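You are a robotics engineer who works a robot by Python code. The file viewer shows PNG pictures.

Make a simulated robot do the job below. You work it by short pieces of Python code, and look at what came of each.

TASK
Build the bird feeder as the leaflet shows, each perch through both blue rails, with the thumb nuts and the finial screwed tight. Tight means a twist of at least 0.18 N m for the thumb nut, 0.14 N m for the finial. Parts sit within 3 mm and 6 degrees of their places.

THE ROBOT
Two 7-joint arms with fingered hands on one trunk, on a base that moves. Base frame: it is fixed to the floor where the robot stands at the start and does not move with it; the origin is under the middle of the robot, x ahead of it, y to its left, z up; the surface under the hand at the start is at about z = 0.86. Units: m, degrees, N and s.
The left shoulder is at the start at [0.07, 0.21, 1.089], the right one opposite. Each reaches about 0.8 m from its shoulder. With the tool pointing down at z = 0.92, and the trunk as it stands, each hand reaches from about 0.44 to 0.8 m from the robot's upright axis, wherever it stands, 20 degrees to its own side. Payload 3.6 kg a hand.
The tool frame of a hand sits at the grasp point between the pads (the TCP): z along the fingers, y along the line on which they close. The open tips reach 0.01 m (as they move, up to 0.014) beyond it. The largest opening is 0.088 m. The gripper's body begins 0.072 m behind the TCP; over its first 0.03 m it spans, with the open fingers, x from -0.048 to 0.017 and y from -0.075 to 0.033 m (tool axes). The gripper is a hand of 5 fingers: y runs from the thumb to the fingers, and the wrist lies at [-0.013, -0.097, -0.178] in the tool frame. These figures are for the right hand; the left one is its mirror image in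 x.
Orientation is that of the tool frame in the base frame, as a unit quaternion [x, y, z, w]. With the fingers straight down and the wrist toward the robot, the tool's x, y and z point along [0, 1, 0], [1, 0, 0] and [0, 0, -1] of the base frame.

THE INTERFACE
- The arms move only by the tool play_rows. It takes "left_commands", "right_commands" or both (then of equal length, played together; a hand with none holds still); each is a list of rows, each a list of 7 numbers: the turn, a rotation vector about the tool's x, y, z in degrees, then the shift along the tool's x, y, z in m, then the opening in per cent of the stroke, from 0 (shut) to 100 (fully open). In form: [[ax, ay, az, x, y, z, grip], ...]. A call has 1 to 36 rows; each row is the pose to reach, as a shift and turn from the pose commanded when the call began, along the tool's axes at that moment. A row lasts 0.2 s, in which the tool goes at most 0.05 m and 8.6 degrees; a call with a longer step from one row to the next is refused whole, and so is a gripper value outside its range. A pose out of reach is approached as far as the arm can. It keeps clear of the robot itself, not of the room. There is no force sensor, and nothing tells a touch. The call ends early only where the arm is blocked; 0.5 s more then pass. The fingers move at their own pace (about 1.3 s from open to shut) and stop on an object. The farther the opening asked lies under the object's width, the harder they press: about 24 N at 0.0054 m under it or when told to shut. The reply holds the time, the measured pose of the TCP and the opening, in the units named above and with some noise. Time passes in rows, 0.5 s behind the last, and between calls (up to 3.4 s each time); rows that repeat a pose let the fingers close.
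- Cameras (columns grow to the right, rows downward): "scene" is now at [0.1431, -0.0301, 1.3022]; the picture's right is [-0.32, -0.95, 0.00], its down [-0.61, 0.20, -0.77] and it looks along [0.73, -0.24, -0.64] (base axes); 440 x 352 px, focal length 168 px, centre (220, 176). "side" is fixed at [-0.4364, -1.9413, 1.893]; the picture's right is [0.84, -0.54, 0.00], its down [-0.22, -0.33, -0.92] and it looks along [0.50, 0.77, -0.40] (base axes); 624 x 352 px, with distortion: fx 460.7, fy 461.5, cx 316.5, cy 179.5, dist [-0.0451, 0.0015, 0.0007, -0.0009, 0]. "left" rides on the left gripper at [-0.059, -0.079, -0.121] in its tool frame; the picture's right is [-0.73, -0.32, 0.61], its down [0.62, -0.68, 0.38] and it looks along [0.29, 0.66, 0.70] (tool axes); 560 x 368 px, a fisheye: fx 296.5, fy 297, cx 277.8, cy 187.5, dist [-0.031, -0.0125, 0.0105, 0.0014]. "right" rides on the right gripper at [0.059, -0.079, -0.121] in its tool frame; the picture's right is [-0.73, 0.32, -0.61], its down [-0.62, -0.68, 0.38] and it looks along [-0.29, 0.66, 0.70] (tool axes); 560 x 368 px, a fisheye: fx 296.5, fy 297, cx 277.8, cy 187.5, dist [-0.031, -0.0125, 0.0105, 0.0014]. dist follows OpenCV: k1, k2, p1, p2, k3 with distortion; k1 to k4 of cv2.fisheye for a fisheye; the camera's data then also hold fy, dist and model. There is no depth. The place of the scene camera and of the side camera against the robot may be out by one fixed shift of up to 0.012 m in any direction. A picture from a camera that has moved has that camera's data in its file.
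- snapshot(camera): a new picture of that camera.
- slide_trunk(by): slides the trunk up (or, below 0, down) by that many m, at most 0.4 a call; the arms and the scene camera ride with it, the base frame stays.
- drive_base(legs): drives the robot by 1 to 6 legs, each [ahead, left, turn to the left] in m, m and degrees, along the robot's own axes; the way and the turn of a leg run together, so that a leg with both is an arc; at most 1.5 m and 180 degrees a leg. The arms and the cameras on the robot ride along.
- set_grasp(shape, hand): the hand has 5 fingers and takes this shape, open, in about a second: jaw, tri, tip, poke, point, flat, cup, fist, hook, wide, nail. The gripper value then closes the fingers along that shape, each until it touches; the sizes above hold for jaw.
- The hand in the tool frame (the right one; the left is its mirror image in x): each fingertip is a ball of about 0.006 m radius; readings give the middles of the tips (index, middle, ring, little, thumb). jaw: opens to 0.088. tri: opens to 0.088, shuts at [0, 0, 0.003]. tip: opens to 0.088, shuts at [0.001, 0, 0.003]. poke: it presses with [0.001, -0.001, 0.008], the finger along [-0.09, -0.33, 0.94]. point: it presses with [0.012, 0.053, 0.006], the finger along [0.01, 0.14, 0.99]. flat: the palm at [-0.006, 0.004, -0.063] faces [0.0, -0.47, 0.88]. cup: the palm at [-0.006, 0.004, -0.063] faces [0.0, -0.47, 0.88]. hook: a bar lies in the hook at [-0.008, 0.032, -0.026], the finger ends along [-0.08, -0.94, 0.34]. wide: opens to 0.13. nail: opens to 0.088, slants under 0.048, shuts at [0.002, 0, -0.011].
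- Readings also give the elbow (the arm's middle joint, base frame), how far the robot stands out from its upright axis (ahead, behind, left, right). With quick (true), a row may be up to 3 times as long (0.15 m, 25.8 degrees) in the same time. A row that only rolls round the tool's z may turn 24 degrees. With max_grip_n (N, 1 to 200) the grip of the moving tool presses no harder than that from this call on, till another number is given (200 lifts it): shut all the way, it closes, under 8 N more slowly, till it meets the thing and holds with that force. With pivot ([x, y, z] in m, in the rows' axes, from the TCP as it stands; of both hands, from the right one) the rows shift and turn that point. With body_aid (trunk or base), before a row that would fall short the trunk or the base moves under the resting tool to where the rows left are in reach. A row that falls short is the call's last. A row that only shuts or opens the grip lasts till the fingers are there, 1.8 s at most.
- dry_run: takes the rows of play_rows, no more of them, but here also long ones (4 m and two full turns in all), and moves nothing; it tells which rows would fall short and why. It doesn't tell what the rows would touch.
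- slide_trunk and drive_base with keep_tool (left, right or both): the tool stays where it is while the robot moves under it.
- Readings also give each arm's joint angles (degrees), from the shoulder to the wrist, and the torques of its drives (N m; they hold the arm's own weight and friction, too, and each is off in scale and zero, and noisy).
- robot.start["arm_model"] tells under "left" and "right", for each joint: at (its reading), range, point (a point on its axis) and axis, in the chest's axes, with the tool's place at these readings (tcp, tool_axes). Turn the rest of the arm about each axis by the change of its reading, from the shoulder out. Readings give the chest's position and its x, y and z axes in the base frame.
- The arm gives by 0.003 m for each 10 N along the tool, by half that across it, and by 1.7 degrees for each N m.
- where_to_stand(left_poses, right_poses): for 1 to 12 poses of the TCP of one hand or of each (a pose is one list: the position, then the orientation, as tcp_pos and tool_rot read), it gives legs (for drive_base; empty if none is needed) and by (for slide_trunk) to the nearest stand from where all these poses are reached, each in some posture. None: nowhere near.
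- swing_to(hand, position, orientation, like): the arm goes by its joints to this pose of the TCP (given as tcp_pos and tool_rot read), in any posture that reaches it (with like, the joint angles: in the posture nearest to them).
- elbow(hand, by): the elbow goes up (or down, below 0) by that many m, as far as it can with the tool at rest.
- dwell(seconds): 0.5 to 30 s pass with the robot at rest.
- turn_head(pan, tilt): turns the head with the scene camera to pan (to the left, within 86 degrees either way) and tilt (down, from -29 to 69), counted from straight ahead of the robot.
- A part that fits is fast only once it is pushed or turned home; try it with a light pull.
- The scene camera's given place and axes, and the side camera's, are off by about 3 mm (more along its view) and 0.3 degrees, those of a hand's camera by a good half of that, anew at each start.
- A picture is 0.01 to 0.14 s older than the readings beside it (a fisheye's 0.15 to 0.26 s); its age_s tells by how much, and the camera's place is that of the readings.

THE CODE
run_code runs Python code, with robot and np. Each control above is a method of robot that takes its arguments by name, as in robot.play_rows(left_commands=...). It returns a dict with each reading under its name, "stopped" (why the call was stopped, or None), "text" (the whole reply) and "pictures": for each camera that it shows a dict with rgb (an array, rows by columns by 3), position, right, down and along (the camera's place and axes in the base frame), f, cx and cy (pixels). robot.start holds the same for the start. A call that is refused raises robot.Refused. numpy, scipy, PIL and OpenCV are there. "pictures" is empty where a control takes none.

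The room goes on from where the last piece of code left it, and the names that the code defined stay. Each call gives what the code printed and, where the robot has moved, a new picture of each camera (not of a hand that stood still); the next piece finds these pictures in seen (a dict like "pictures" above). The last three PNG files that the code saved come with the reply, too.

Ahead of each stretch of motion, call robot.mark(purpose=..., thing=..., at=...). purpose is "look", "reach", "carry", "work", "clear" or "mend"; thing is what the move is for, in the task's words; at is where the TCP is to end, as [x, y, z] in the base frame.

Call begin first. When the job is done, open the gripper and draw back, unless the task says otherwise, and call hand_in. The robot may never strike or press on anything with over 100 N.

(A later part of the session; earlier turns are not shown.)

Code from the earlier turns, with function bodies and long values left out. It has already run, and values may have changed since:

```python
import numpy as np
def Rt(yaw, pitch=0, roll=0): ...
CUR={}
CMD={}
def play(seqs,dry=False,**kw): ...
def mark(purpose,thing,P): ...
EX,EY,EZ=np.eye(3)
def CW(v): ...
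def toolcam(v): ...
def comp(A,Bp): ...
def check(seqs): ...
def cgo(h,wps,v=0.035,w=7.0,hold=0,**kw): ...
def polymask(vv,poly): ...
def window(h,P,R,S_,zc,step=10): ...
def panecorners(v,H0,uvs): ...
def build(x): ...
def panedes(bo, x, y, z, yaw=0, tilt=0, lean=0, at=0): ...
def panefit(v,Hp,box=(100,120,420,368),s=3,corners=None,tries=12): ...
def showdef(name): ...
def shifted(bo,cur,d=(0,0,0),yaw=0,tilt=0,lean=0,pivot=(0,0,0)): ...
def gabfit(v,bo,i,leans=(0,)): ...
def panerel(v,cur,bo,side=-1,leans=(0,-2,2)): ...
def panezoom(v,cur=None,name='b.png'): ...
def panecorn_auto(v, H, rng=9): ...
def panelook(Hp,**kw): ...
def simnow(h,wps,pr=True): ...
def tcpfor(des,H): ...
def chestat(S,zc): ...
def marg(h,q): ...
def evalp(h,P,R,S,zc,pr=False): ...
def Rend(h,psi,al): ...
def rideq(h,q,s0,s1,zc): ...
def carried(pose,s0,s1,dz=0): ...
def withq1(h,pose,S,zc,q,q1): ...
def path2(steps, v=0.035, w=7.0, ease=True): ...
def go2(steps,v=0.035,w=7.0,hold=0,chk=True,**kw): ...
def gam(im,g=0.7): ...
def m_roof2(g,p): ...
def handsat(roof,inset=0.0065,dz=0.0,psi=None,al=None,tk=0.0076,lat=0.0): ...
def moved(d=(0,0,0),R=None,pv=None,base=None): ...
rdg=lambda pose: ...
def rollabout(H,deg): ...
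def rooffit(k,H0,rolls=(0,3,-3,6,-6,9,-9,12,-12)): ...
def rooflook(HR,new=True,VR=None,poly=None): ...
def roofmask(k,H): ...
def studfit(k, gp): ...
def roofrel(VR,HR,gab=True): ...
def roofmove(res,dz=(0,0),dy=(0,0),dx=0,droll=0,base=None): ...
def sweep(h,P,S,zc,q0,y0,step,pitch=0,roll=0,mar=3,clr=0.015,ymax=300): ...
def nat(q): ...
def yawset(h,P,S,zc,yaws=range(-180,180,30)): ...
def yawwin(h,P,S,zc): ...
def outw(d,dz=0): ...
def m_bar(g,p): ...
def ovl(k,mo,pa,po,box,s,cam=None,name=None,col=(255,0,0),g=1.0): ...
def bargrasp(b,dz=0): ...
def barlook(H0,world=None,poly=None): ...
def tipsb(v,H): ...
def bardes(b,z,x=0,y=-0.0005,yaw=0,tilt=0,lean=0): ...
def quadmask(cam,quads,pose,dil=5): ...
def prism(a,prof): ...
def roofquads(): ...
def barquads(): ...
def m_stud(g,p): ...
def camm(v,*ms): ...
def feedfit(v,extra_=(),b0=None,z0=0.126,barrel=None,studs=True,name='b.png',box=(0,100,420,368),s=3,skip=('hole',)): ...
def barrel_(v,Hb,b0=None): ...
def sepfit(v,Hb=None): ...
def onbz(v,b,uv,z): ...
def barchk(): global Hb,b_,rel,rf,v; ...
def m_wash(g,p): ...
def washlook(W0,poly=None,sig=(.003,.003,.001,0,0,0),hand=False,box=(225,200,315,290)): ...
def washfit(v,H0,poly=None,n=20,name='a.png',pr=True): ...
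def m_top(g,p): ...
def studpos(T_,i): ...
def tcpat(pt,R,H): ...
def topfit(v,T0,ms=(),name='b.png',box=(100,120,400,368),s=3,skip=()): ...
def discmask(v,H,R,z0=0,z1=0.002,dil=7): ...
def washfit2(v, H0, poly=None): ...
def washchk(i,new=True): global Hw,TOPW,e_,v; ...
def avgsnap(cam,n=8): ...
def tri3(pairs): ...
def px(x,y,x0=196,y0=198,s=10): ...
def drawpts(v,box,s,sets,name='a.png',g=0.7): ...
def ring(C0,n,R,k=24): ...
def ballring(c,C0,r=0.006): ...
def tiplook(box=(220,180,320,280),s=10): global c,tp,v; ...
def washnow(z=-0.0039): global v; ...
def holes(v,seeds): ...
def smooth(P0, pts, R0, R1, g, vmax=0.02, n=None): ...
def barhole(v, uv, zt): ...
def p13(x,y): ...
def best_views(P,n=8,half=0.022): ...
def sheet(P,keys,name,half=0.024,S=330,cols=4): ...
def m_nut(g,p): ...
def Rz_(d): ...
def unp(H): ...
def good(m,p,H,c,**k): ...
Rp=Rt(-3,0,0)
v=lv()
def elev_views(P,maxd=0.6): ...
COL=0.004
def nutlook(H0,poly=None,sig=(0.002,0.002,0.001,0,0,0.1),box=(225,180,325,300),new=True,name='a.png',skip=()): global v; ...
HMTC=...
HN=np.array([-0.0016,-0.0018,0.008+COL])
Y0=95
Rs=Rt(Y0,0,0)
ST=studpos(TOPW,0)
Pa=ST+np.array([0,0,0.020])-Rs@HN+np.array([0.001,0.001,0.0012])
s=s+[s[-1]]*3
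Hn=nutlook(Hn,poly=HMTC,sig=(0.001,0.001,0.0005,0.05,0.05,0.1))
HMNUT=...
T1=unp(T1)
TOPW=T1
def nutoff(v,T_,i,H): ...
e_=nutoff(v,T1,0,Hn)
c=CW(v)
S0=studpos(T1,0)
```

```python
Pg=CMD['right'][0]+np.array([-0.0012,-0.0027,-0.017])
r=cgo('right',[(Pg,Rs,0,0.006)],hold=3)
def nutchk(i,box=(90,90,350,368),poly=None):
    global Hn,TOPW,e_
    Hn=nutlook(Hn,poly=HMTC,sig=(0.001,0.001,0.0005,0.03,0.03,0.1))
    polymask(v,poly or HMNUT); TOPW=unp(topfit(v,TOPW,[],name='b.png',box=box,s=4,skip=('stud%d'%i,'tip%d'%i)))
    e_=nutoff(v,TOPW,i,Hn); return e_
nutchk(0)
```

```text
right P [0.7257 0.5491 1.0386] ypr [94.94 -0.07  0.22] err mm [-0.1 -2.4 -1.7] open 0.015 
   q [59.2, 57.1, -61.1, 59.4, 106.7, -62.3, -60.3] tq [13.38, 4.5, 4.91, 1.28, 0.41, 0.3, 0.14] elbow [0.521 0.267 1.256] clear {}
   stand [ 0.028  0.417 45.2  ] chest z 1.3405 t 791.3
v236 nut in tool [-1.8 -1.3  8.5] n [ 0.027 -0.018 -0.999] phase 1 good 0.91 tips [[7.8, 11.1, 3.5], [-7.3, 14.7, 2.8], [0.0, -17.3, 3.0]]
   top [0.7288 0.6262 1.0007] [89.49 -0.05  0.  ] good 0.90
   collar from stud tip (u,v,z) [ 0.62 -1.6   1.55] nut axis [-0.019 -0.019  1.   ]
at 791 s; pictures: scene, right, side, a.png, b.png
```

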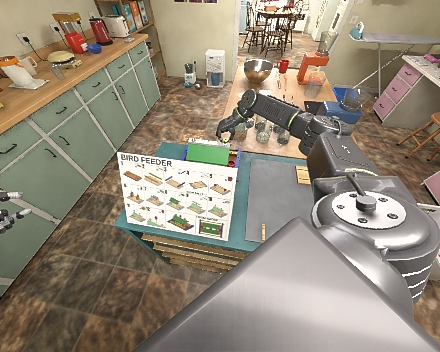

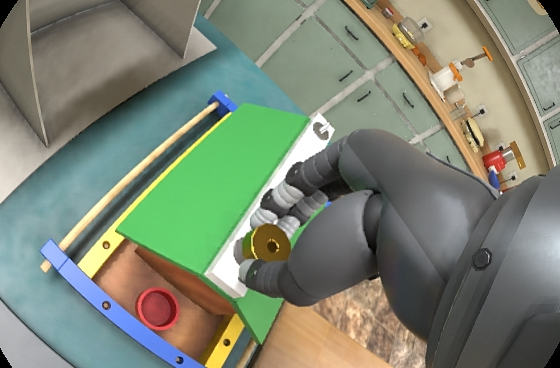

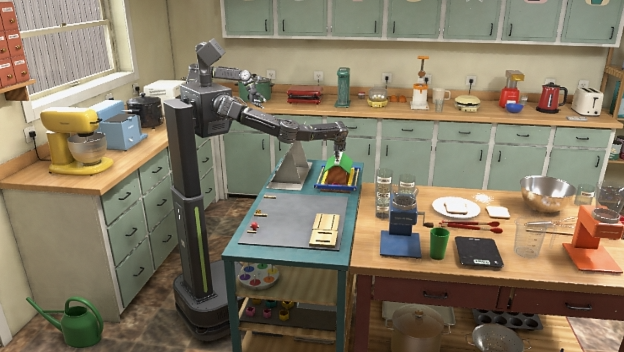

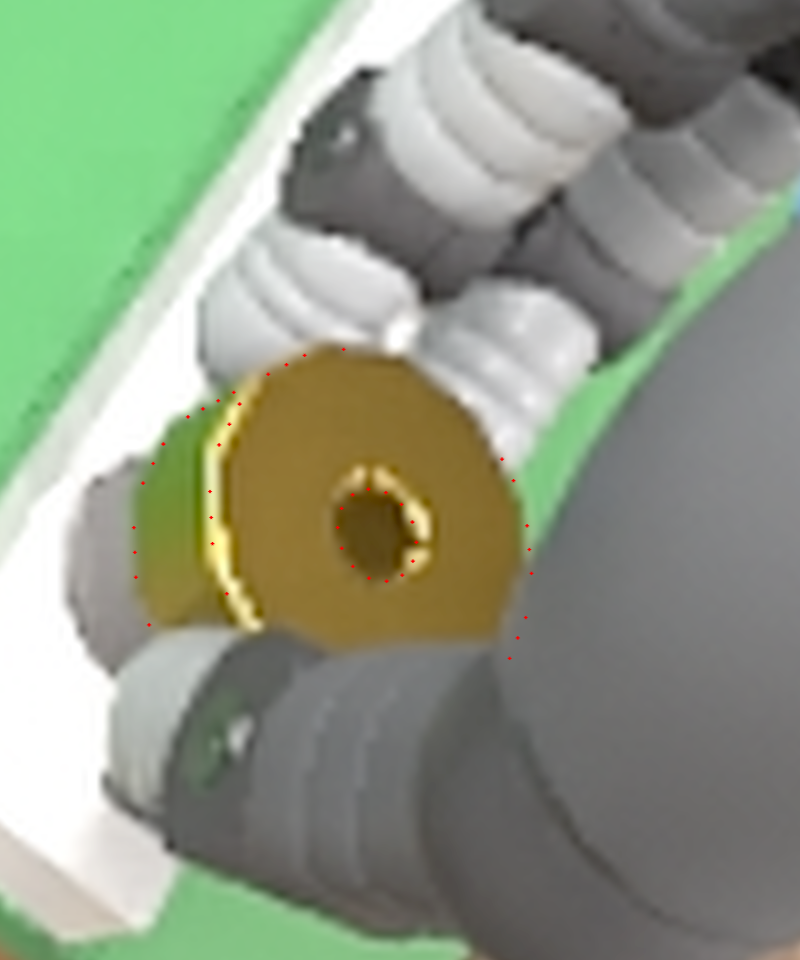

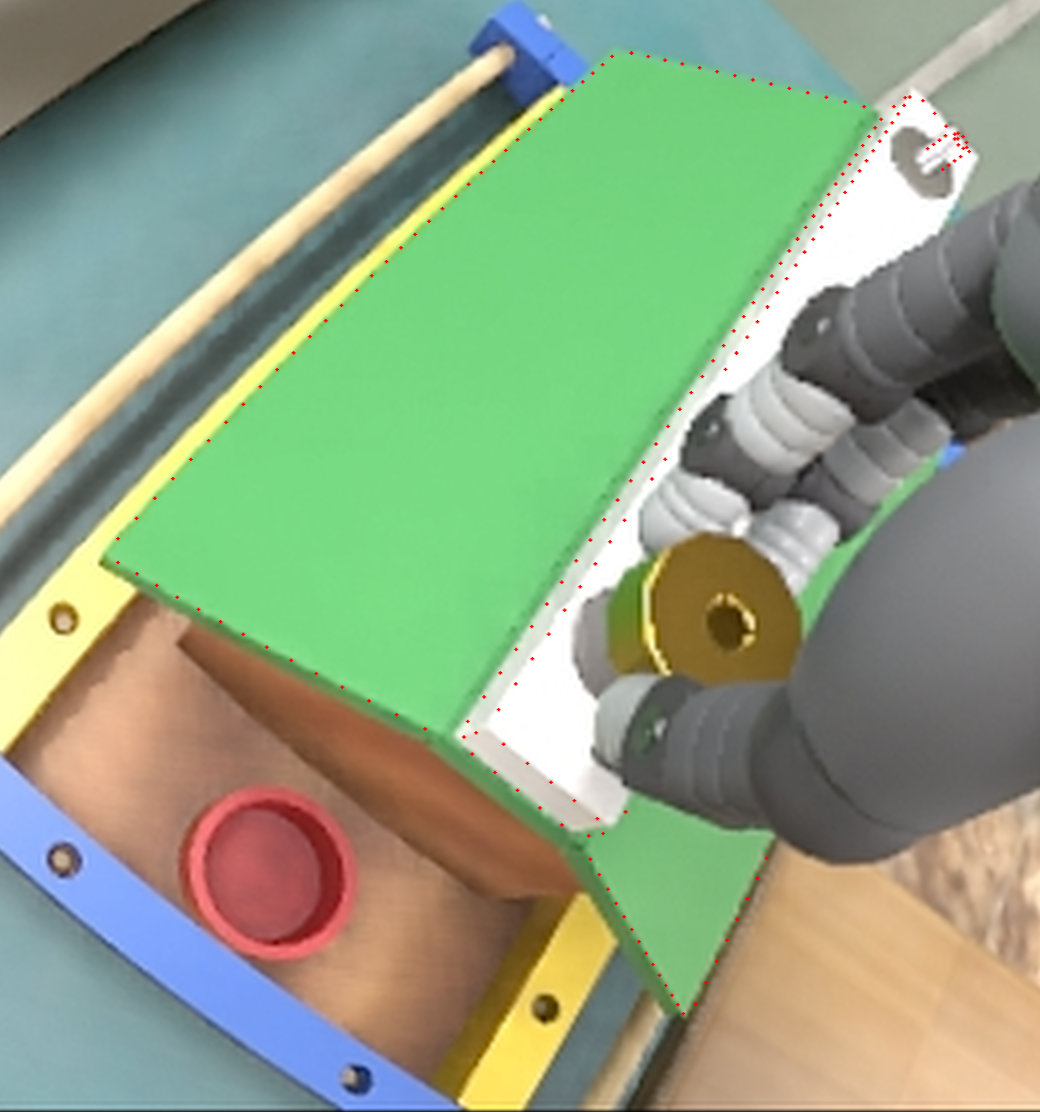

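```python
Pg=CMD['right'][0]+np.array([-0.0002,0.0016,-0.0003])
r=play({'right':[(Pg,Rs,0)]*4})
nutchk(0)
```

```text
right P [0.7242 0.5508 1.0385] ypr [95.05 -0.07  0.22] err mm [-1.5 -2.2 -1.5] open 0.015 
   q [59.3, 56.9, -61.1, 59.5, 106.6, -62.2, -60.1] tq [13.23, 4.47, 5.33, 1.49, 0.45, 0.28, 0.1] elbow [0.518 0.272 1.255] clear {}
   stand [ 0.028  0.417 45.2  ] chest z 1.3405 t 792.2
v237 nut in tool [-2.1 -0.7  9.2] n [ 0.03  -0.025 -0.999] phase 2 good 0.93 tips [[7.8, 11.1, 3.5], [-7.3, 14.7, 2.8], [0.0, -17.3, 3.0]]
   top [0.7297 0.6257 1.001 ] [89.56 -0.08  0.07] good 0.92
   collar from stud tip (u,v,z) [0.36 0.56 0.74] nut axis [-0.022 -0.027  0.999]
at 792 s; pictures: scene, side, a.png, b.png
```

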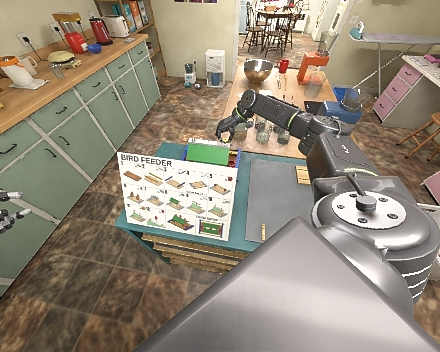

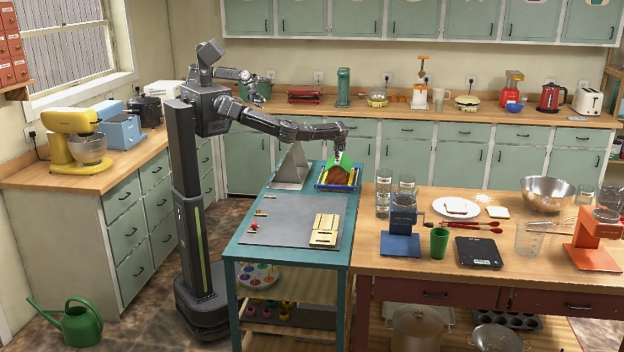

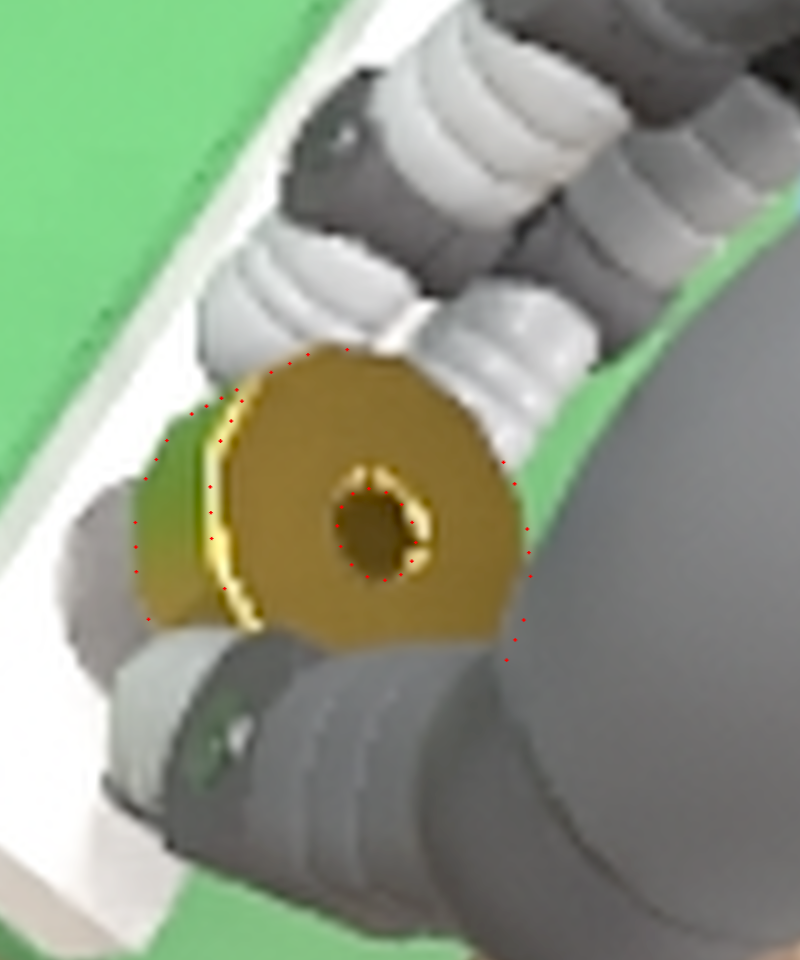

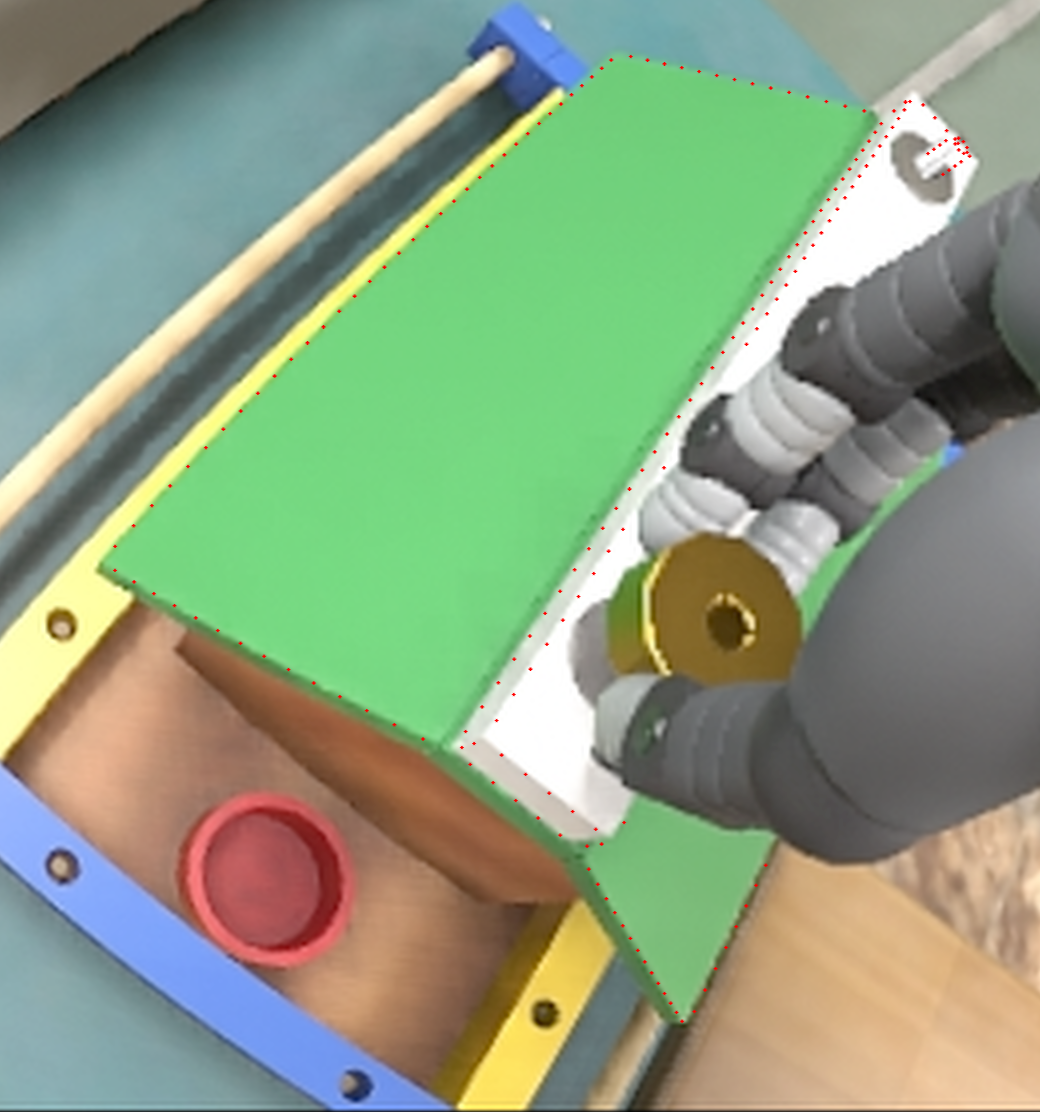

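```python
Hn0=(np.array([-0.0016,-0.0016,0.0081]),Hn[1])
def nutchk(i,box=(90,90,350,368),poly=None,H0=None):
    global Hn,TOPW,e_
    Hn=nutlook(H0 or Hn0,poly=HMTC,sig=(0.001,0.001,0.0005,0.03,0.03,0.1))
    polymask(v,poly or HMNUT); TOPW=unp(topfit(v,TOPW,[],name='b.png',box=box,s=4,skip=('stud%d'%i,'tip%d'%i)))
    e_=nutoff(v,TOPW,i,Hn); return e_
Pg=CMD['right'][0]+np.array([0,0.0002,-0.0045])
mark('work','thumb nut',Pg)
r=cgo('right',[(Pg,Rs,0,0.0016)],hold=3)
nutchk(0)
```

```text
right P [0.7243 0.5516 1.0332] ypr [94.94 -0.07  0.22] err mm [-1.3 -1.7 -2.3] open 0.0149 
   q [58.8, 56.6, -61.1, 59.2, 106.5, -61.7, -60.3] tq [13.03, 4.83, 4.93, 1.53, 0.49, 0.19, 0.14] elbow [0.521 0.27  1.255] clear {}
   stand [ 0.028  0.417 45.2  ] chest z 1.3405 t 793.9
v238 nut in tool [-1.8 -1.4  8.3] n [ 0.035 -0.02  -0.999] phase 1 good 0.89 tips [[7.8, 11.1, 3.5], [-7.3, 14.7, 2.8], [0.0, -17.3, 3.0]]
   top [0.729  0.6251 0.9997] [89.39 -0.17  0.12] good 0.88
   collar from stud tip (u,v,z) [-0.31  1.05 -2.76] nut axis [-0.028 -0.022  0.999]
at 794 s; pictures: scene, right, side, a.png, b.png
```

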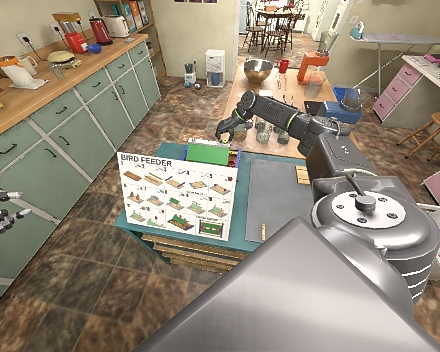

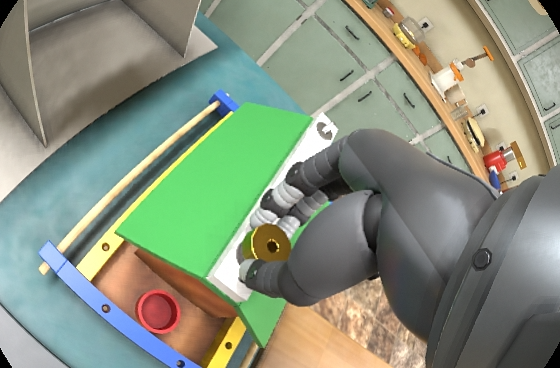

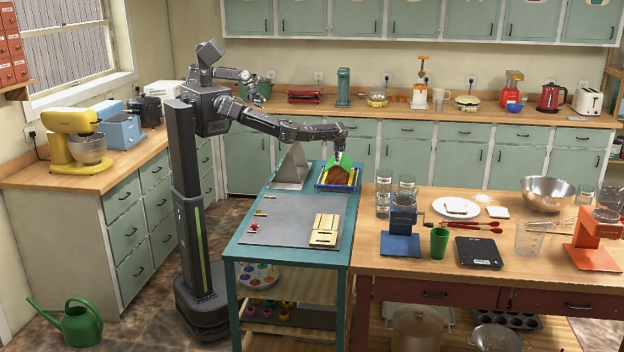

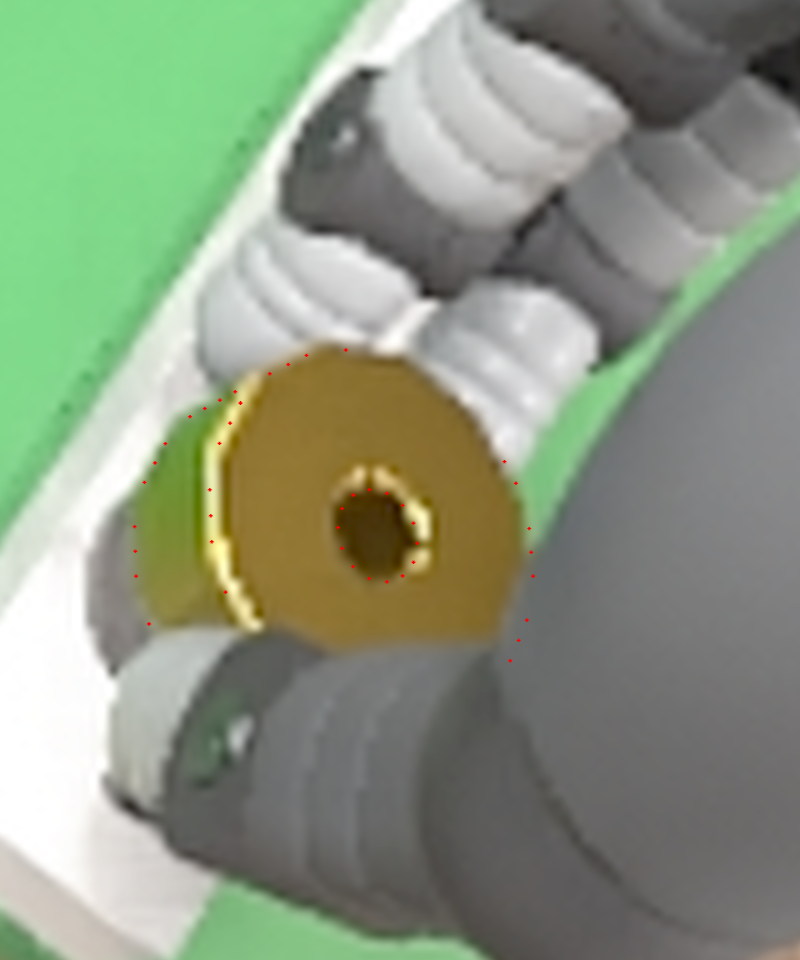

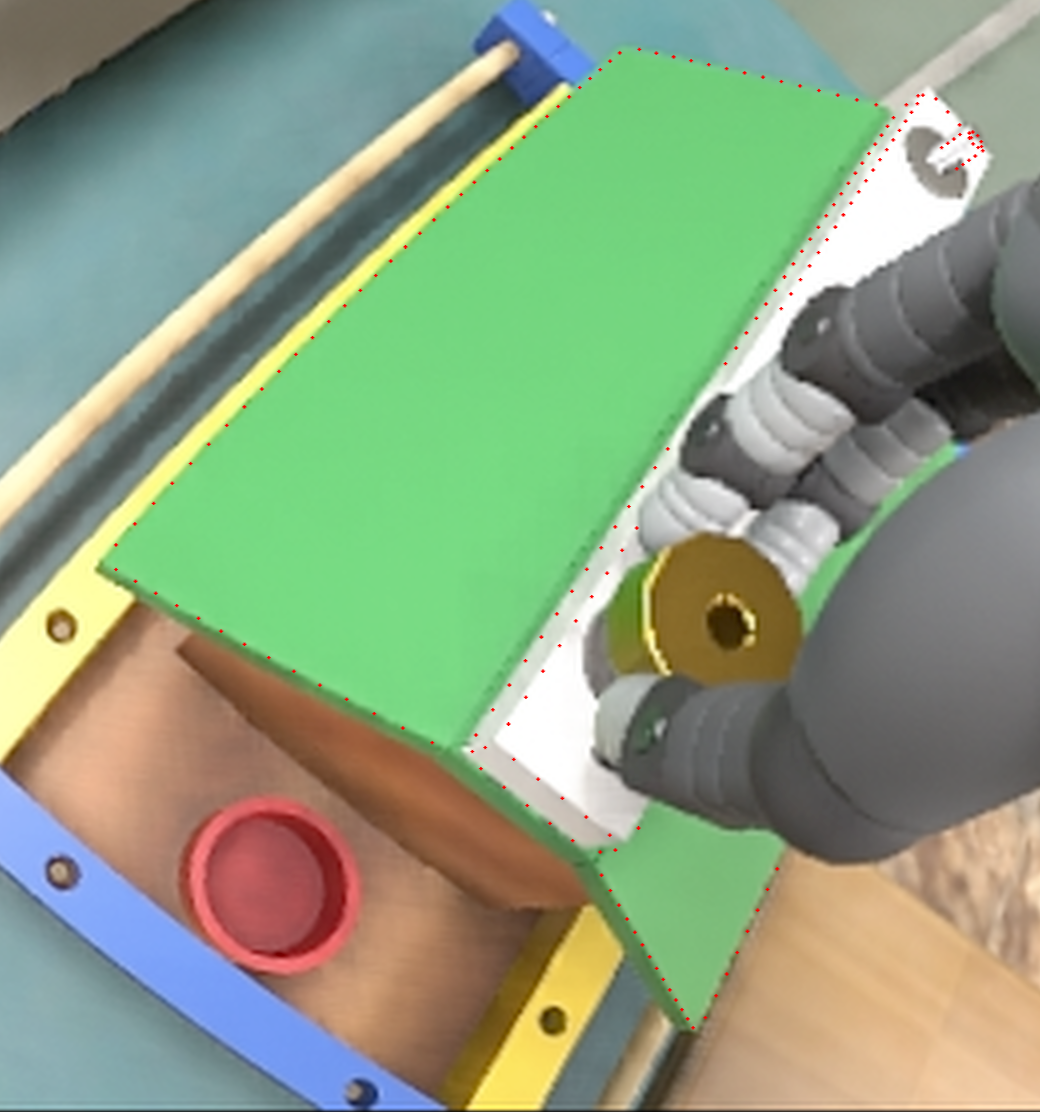

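```python
Pg=CMD['right'][0]+np.array([0,-0.0002,-0.0035])
r=cgo('right',[(Pg,Rs,0,0.0018)],hold=3)
nutchk(0)
```

```text
right P [0.7253 0.5518 1.0292] ypr [94.94 -0.07  0.22] err mm [-0.3 -1.2 -2.8] open 0.0148 
   q [58.4, 56.3, -61.0, 58.7, 106.6, -61.5, -60.8] tq [12.46, 5.22, 4.75, 1.21, 0.41, 0.14, 0.21] elbow [0.518 0.278 1.251] clear {}
   stand [ 0.028  0.417 45.2  ] chest z 1.3406 t 795.0
v239 nut in tool [-1.7 -1.5  8.4] n [ 0.023 -0.022 -0.999] phase 3 good 0.84 tips [[7.8, 11.1, 3.5], [-7.3, 14.7, 2.8], [0.0, -17.3, 3.0]]
   top [0.7266 0.6265 1.0012] [89.39 -0.18  0.12] good 0.90
   collar from stud tip (u,v,z) [ 0.24  0.33 -6.44] nut axis [-0.016 -0.025  1.   ]
at 795 s; pictures: scene, right, side, a.png, b.png
```

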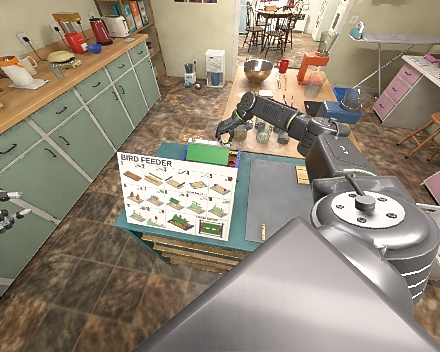

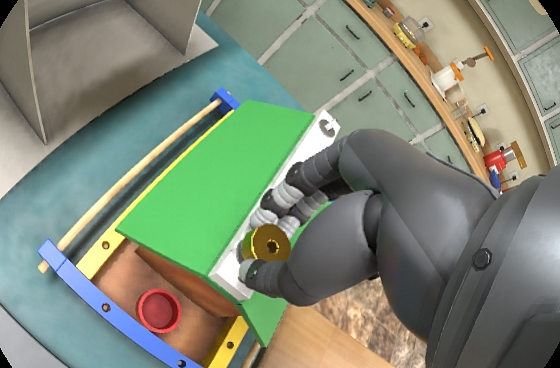

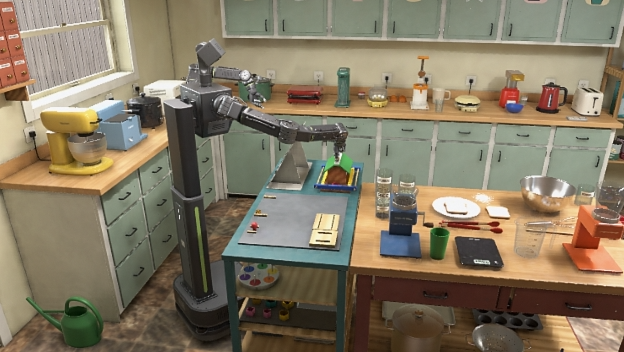

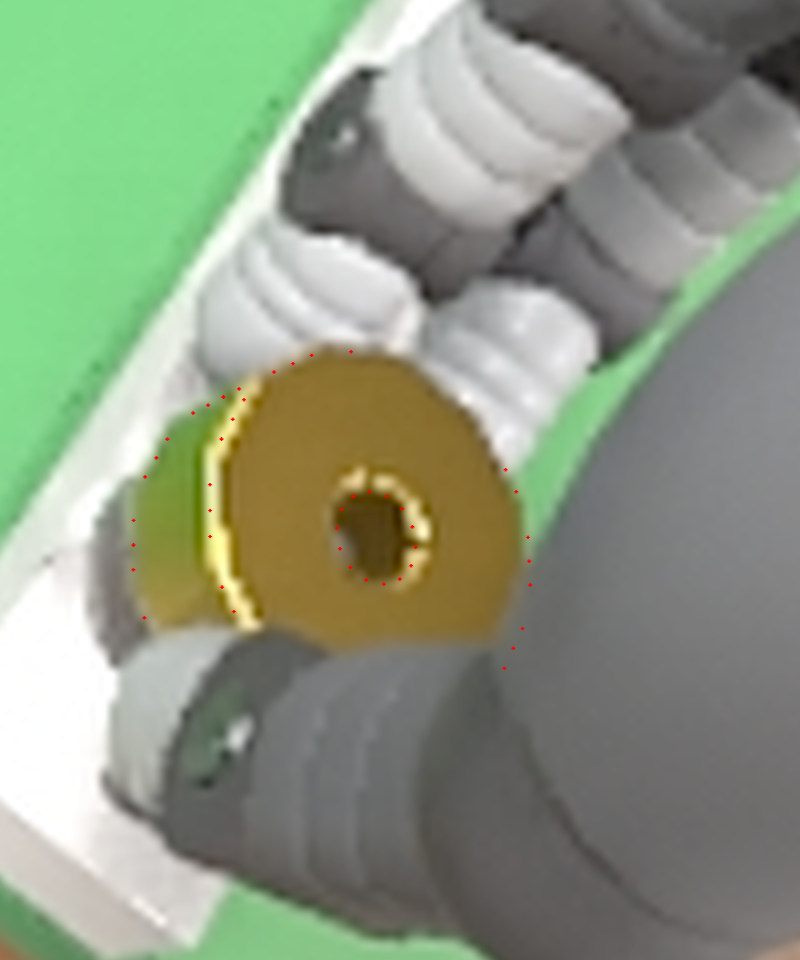

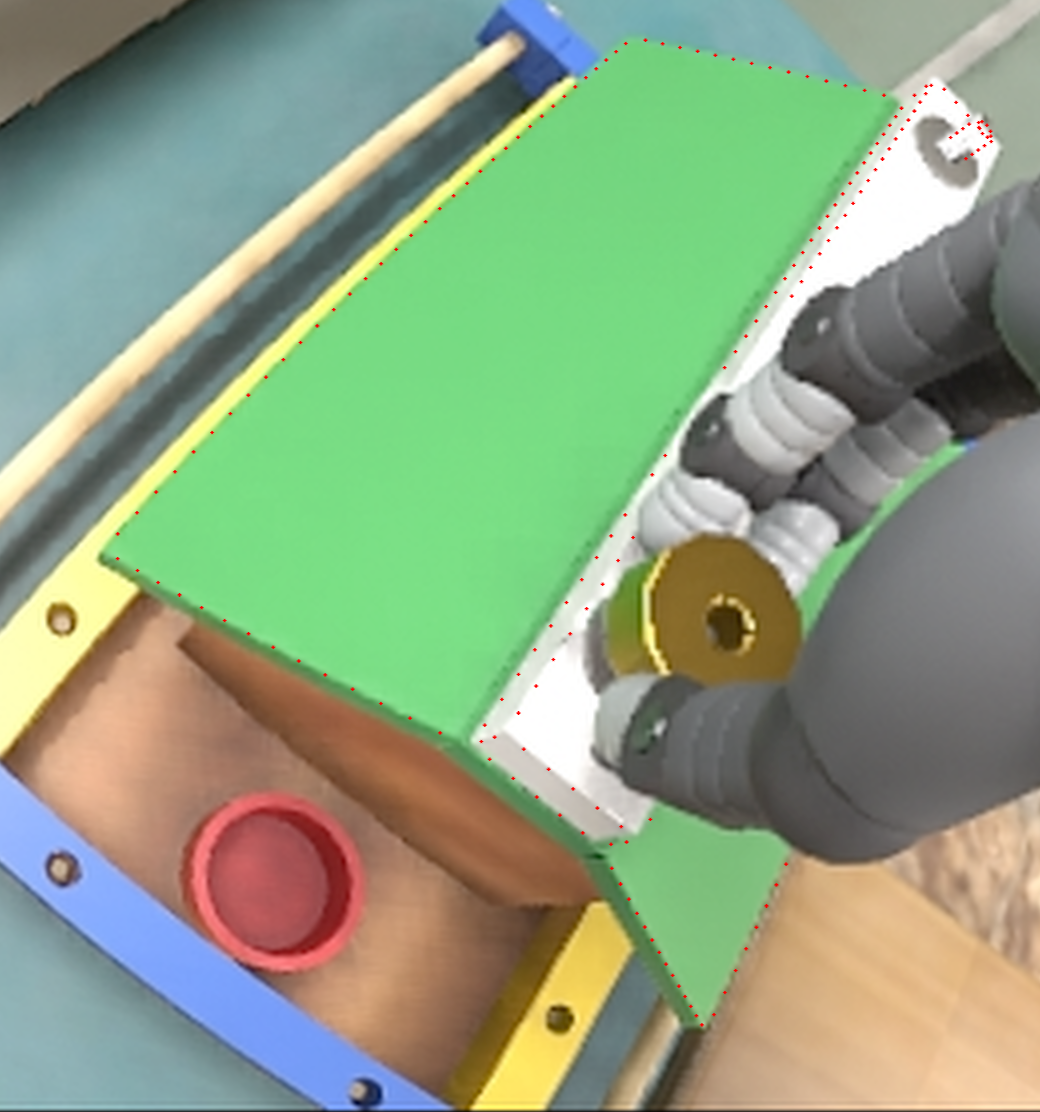

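```python
Pg=CMD['right'][0]+np.array([0,0,-0.002])
r=cgo('right',[(Pg,Rs,0,0.001)],hold=3)
nutchk(0)
```

```text
right P [0.7253 0.5517 1.0287] ypr [94.94 -0.07  0.22] err mm [-0.4 -1.3 -1.3] open 0.0148 
   q [58.4, 56.2, -60.9, 58.5, 106.6, -61.5, -61.0] tq [11.98, 4.28, 3.94, 0.88, 0.12, 0.05, 0.08] elbow [0.518 0.278 1.251] clear {}
   stand [ 0.028  0.417 45.2  ] chest z 1.3406 t 796.1
v240 nut in tool [-2.4 -0.6  8.5] n [ 0.02  -0.015 -1.   ] phase 6 good 0.84 tips [[7.8, 11.1, 3.5], [-8.2, 14.0, 3.4], [0.4, -16.5, 2.4]]
   top [0.7269 0.6268 1.0013] [89.33 -0.15  0.04] good 0.92
   collar from stud tip (u,v,z) [ 0.54  0.94 -7.23] nut axis [-0.013 -0.019  1.   ]
at 796 s; pictures: scene, side, a.png, b.png
```

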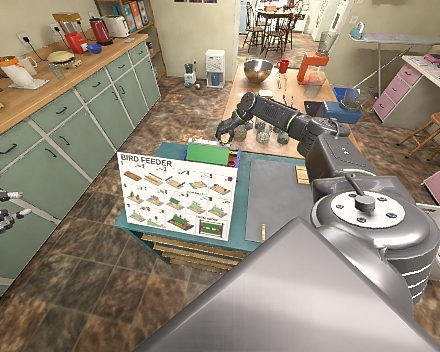

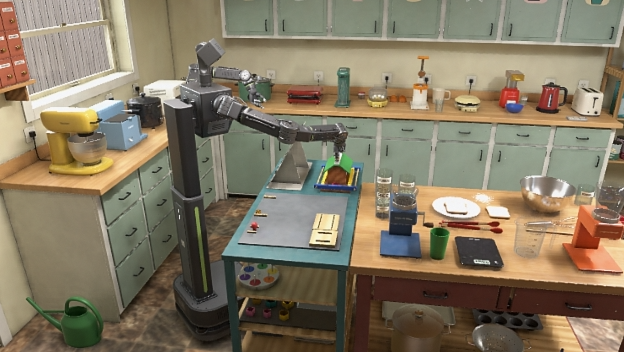

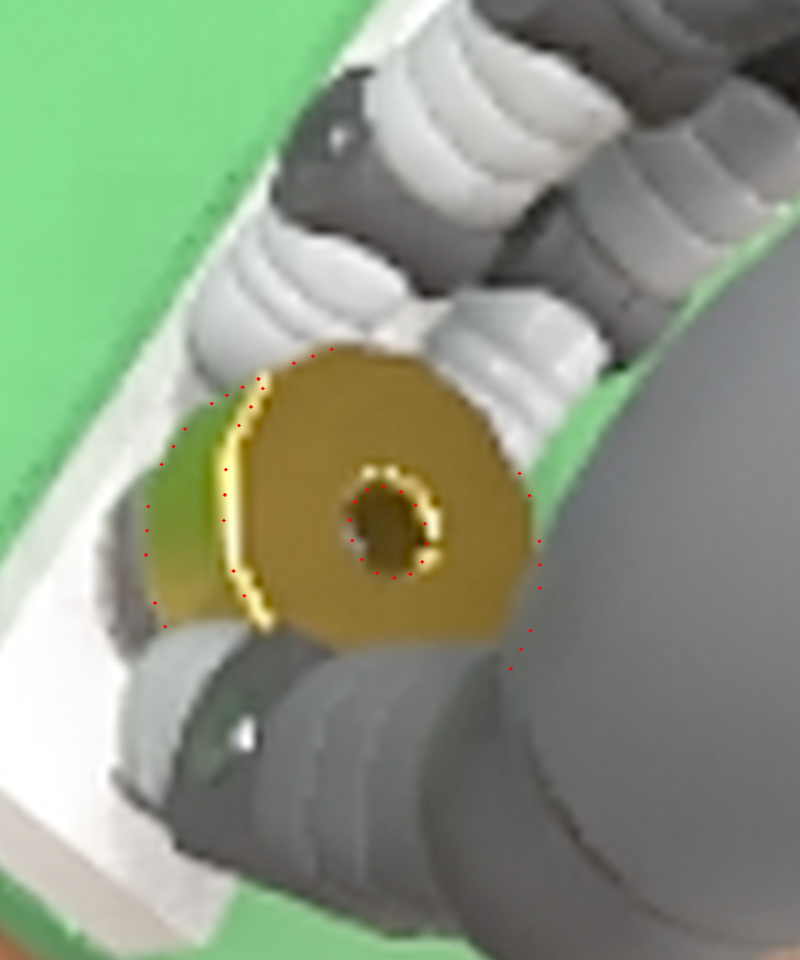

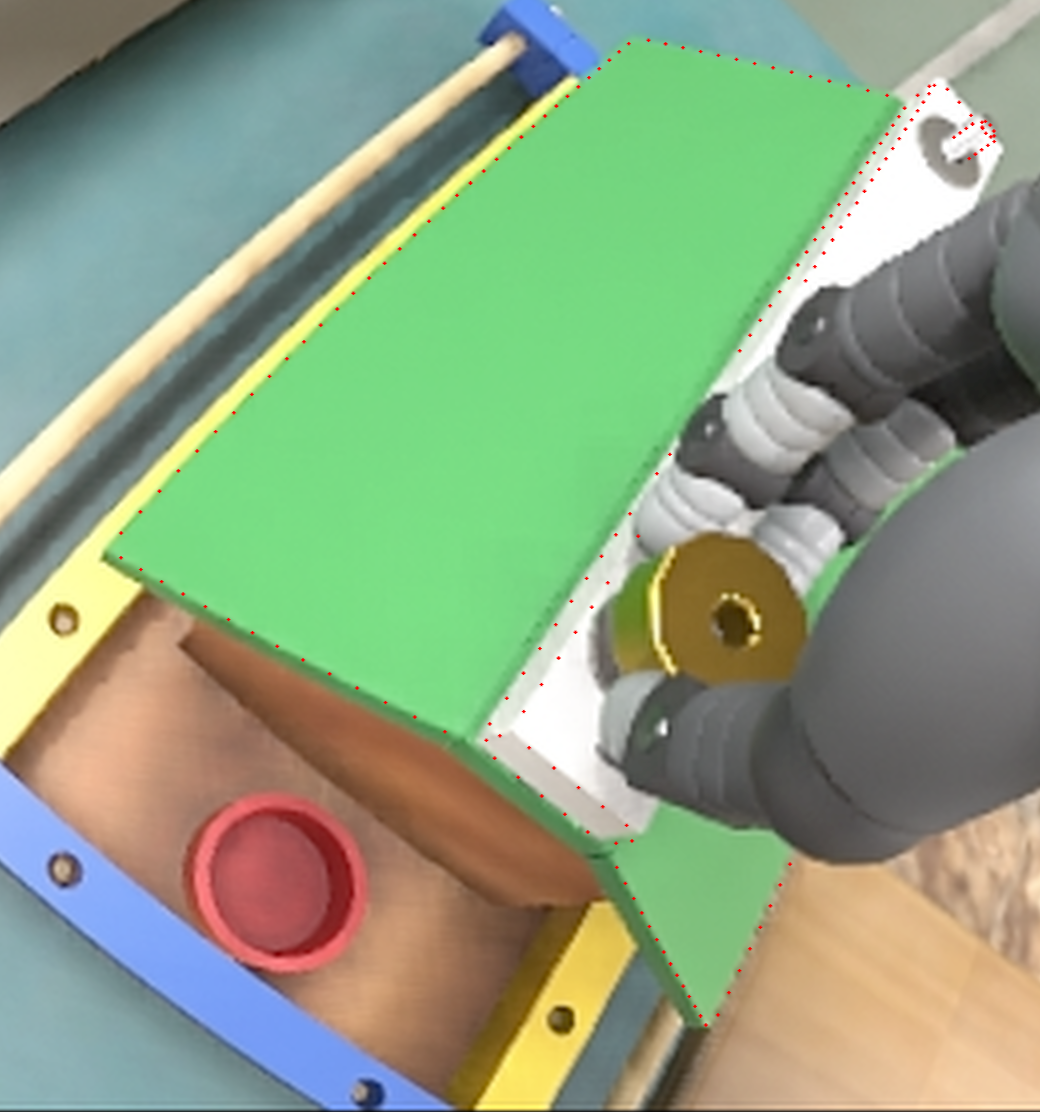

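```python
HAX=np.array([-0.0019,-0.0012,0.0])
AX=CMD['right'][0]+CMD['right'][1]@HAX; print(AX)
def arc(A,H,y0,y1,g,dz=0,step=8.2,dA=(0,0,0)):
    n=int(np.ceil(abs(y1-y0)/step-1e-9)); wt=np.r_[0.45,np.ones(n),0.45] if n>=3 else np.ones(n)
    if n>=3 and abs(y1-y0)/(wt.sum()-1)<=step: wt=np.r_[0.45,np.ones(n-1),0.45]
    t=np.cumsum(wt)/wt.sum(); out=[]
    for a in t:
        R=Rt(y0+(y1-y0)*a,0,0); out.append((np.array(A)+(np.array(dA)+np.array([0,0,dz]))*a-R@H,R,g))
    return out
s=arc(AX,HAX,95,-15,0,dz=-0.0014); print(len(s))
simnow('right',[s[i] for i in (4,8,11,13,len(s)-1)])
s=s+[s[-1]]*3
assert check({'right':s}); r=play({'right':s})
print(CUR["right joints allow a turn about the tool's z of"])
nutchk(0,box=(40,20,330,368))
```

```text
[0.72767175 0.55197931 1.02998323]
15
     [0.727 0.554 1.03 ] [60.  0.  0.] [ 59.  63. -70.  77.  80. -43.  -3.] [26, 0.109, 'leaf', 0.0002]
     [0.728 0.554 1.029] [28.  0.  0.] [ 60.  62. -72.  85.  48. -54.  51.] [27, 0.102, 'leaf', 0.0001]
     [0.729 0.554 1.029] [4. 0. 0.] [ 60.  56. -71.  84.  38. -70.  76.] [11, 0.09, 'leaf', 0.0]
     [0.729 0.554 1.029] [-11.   0.   0.] [ 63.  52. -74.  81.  38. -80.  90.] [1, 0.085, 'leaf', 0.0]
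     [0.729 0.554 1.029] [-15.   0.   0.] [ 69.  52. -83.  79.  41. -80.  95.] [1, 0.09, 'leaf', 0.0]
right P [0.7287 0.5529 1.0289] ypr [-14.98  -0.08   0.14] err mm [-0.6 -0.6  0.3] open 0.0172 
   q [67.6, 53.6, -81.0, 82.6, 40.4, -81.1, 96.3] tq [10.98, 2.65, 4.5, 0.58, 0.15, 0.0, 0.1] elbow [0.528 0.296 1.269] clear {'leaf': 0.089, 'feeder': 0.118}
   stand [ 0.028  0.417 45.2  ] chest z 1.3409 t 799.9
[50.0, -130.0]
v241 nut in tool [-2.7 -0.4  7.9] n [ 0.002 -0.013 -1.   ] phase -2 good 0.83 tips [[8.1, 11.3, 2.3], [-7.7, 14.1, 2.7], [0.2, -16.1, 2.0]]
   top [0.7276 0.6271 0.9996] [89.03 -0.05  0.19] good 0.95
   collar from stud tip (u,v,z) [ 0.47 -1.28 -7.71] nut axis [-0.012  0.003  1.   ]
at 800 s; pictures: scene, right, side, a.png, b.png
```

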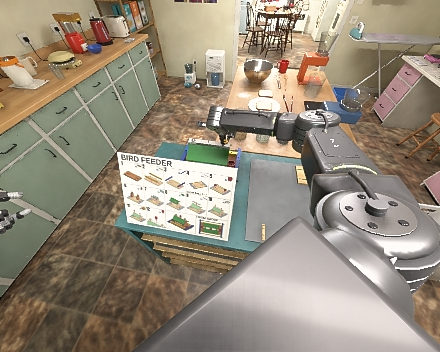

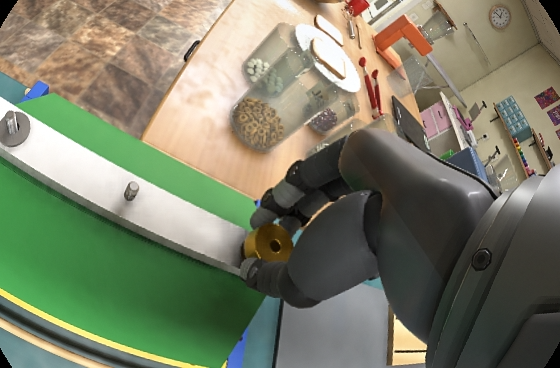

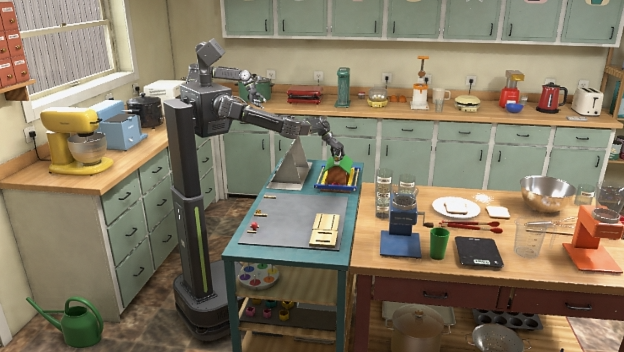

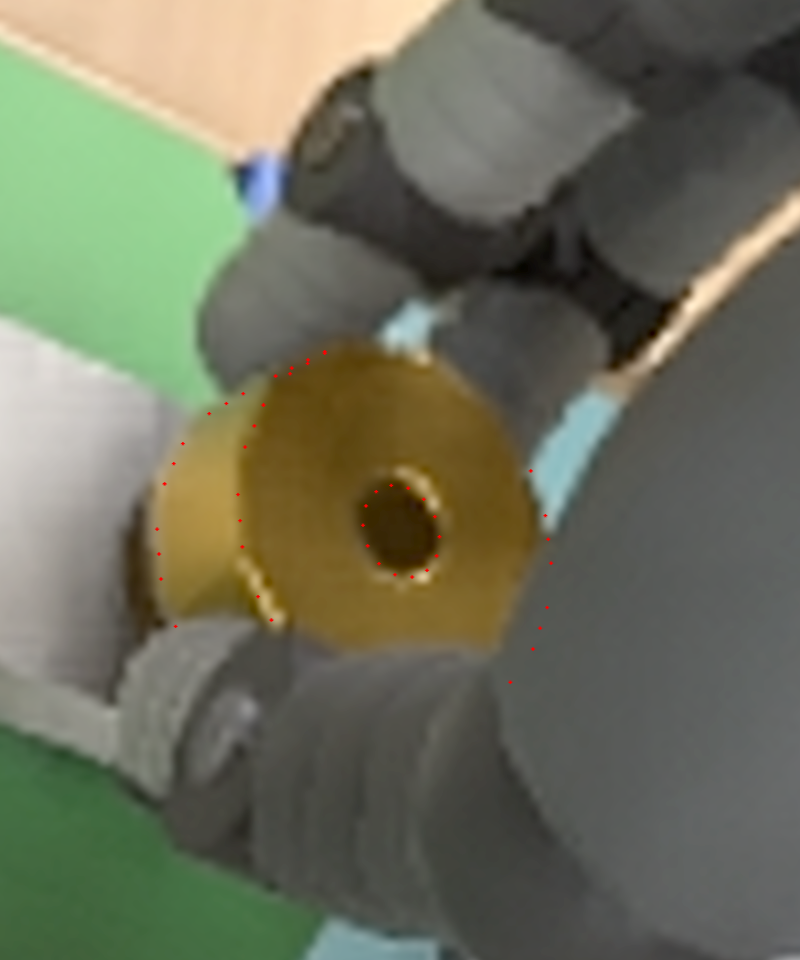

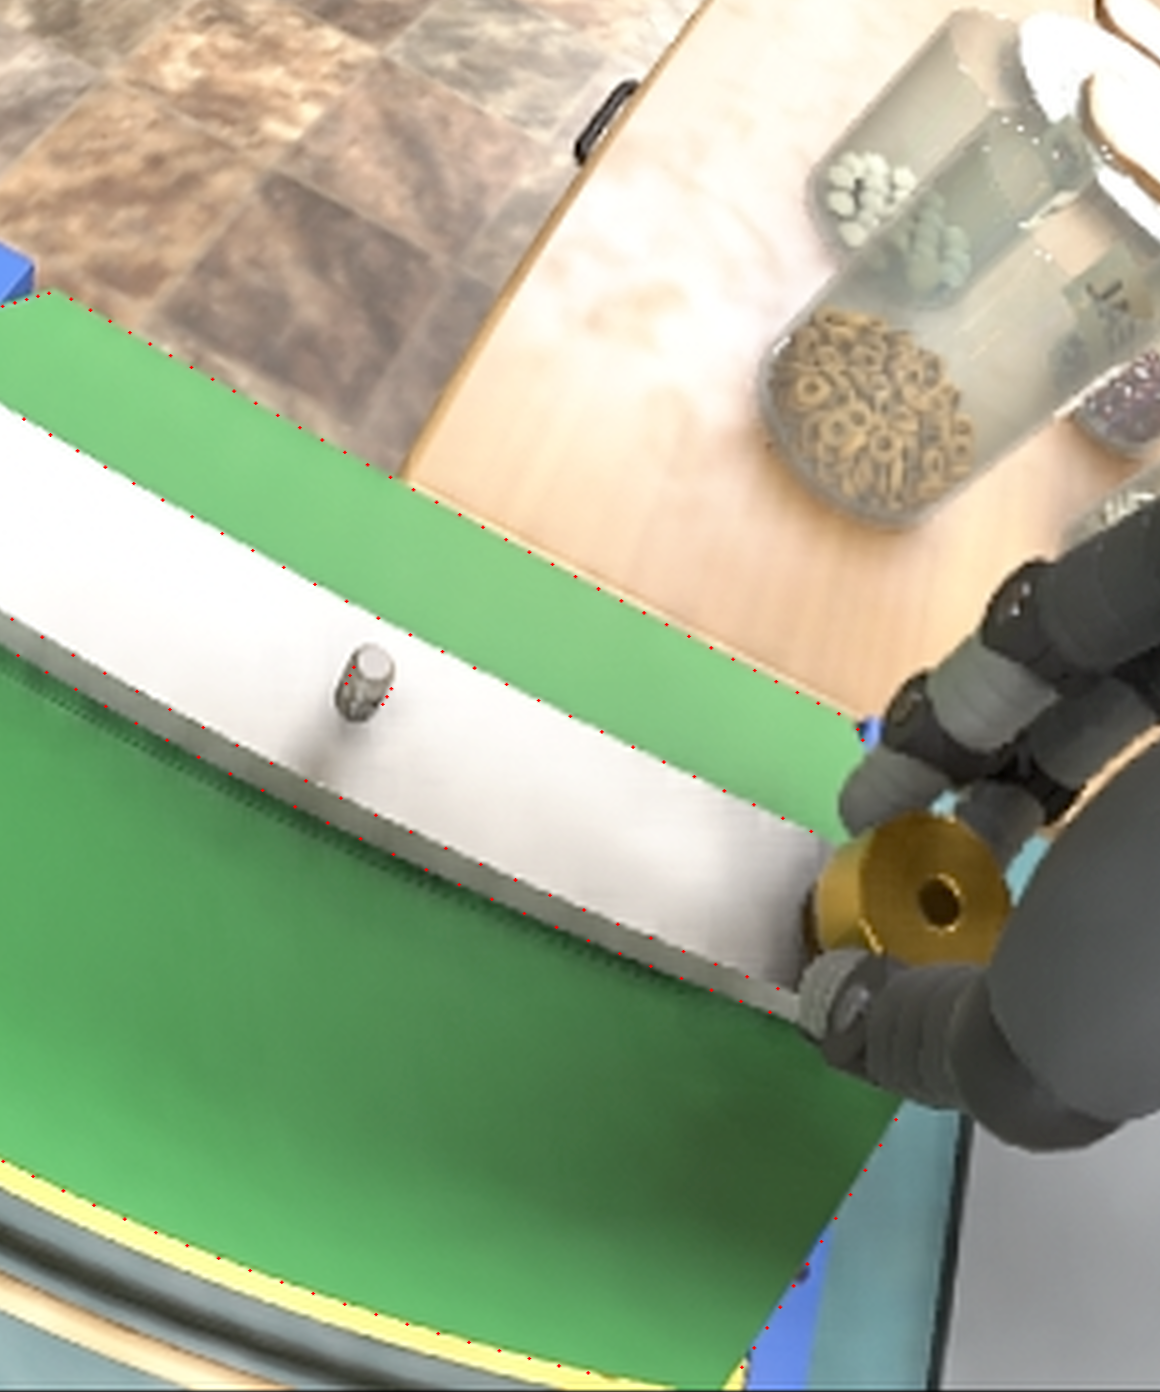

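```python
AX=CMD['right'][0]+CMD['right'][1]@HAX
def cyc(A,ys):
    w=[]
    for a,b in zip(ys,ys[1:]):
        n=int(np.ceil(abs(b-a)/30))
        for i in range(1,n+1):
            y=a+(b-a)*i/n; w.append((A,Rt(y,0,0),0))
    return w
simnow('right',cyc(AX,[-15,-45,102,-45,102]))
```

```text
[0.728 0.552 1.029] [-45.   0.   0.] [  93.   38. -124.   65.   73.  -80.  124.] [1, 0.103, 'leaf', 0.0001]
     [0.728 0.552 1.029] [-16.   0.   0.] [  97.   47. -128.   80.   61.  -65.  109.] [6, 0.105, 'leaf', 0.0]
     [0.728 0.552 1.029] [14.  0.  0.] [ 100.   54. -131.   86.   54.  -46.   87.] [16, 0.104, 'leaf', 0.0001]
     [0.728 0.552 1.029] [43.  0.  0.] [ 103.   58. -137.   82.   74.  -24.   44.] [10, 0.103, 'leaf', 0.0002]
     [0.728 0.552 1.029] [73.  0.  0.] [  89.   60. -116.   70.  122.  -32.  -36.] [11, 0.106, 'leaf', 0.0001]
     [0.728 0.552 1.029] [102.   0.   0.] [  79.   52. -102.   47.  138.  -58.  -80.] [23, 0.121, 'feeder', 0.0002]
     [0.728 0.552 1.029] [73.  0.  0.] [  89.   60. -116.   70.  122.  -32.  -36.] [29, 0.121, 'leaf', 0.0002]
     [0.728 0.552 1.029] [43.  0.  0.] [ 108.   54. -146.   82.   76.  -19.   47.] [1, 0.103, 'leaf', 0.0001]
     [0.728 0.552 1.029] [14.  0.  0.] [ 105.   52. -139.   86.   56.  -42.   90.] [3, 0.103, 'leaf', 0.0002]
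     [0.728 0.552 1.029] [-16.   0.   0.] [ 101.   44. -136.   80.   64.  -61.  111.] [9, 0.104, 'leaf', 0.0001]
     [0.728 0.552 1.029] [-45.   0.   0.] [  96.   36. -132.   65.   78.  -76.  125.] [5, 0.108, 'leaf', 0.0]
     [0.728 0.552 1.029] [-16.   0.   0.] [ 101.   44. -136.   80.   64.  -61.  111.] [9, 0.105, 'leaf', 0.0]
     [0.728 0.552 1.029] [14.  0.  0.] [ 105.   52. -139.   86.   56.  -42.   90.] [8, 0.104, 'leaf', 0.0001]
     [0.728 0.552 1.029] [43.  0.  0.] [ 108.   54. -146.   82.   76.  -19.   47.] [1, 0.103, 'leaf', 0.0001]
     [0.728 0.552 1.029] [73.  0.  0.] [  90.   60. -118.   70.  124.  -31.  -37.] [5, 0.106, 'leaf', 0.0]
     [0.728 0.552 1.029] [102.   0.   0.] [  80.   52. -103.   47.  139.  -58.  -80.] [23, 0.121, 'feeder', 0.0002]
at 800 s; pictures: none, as the robot has not moved
```

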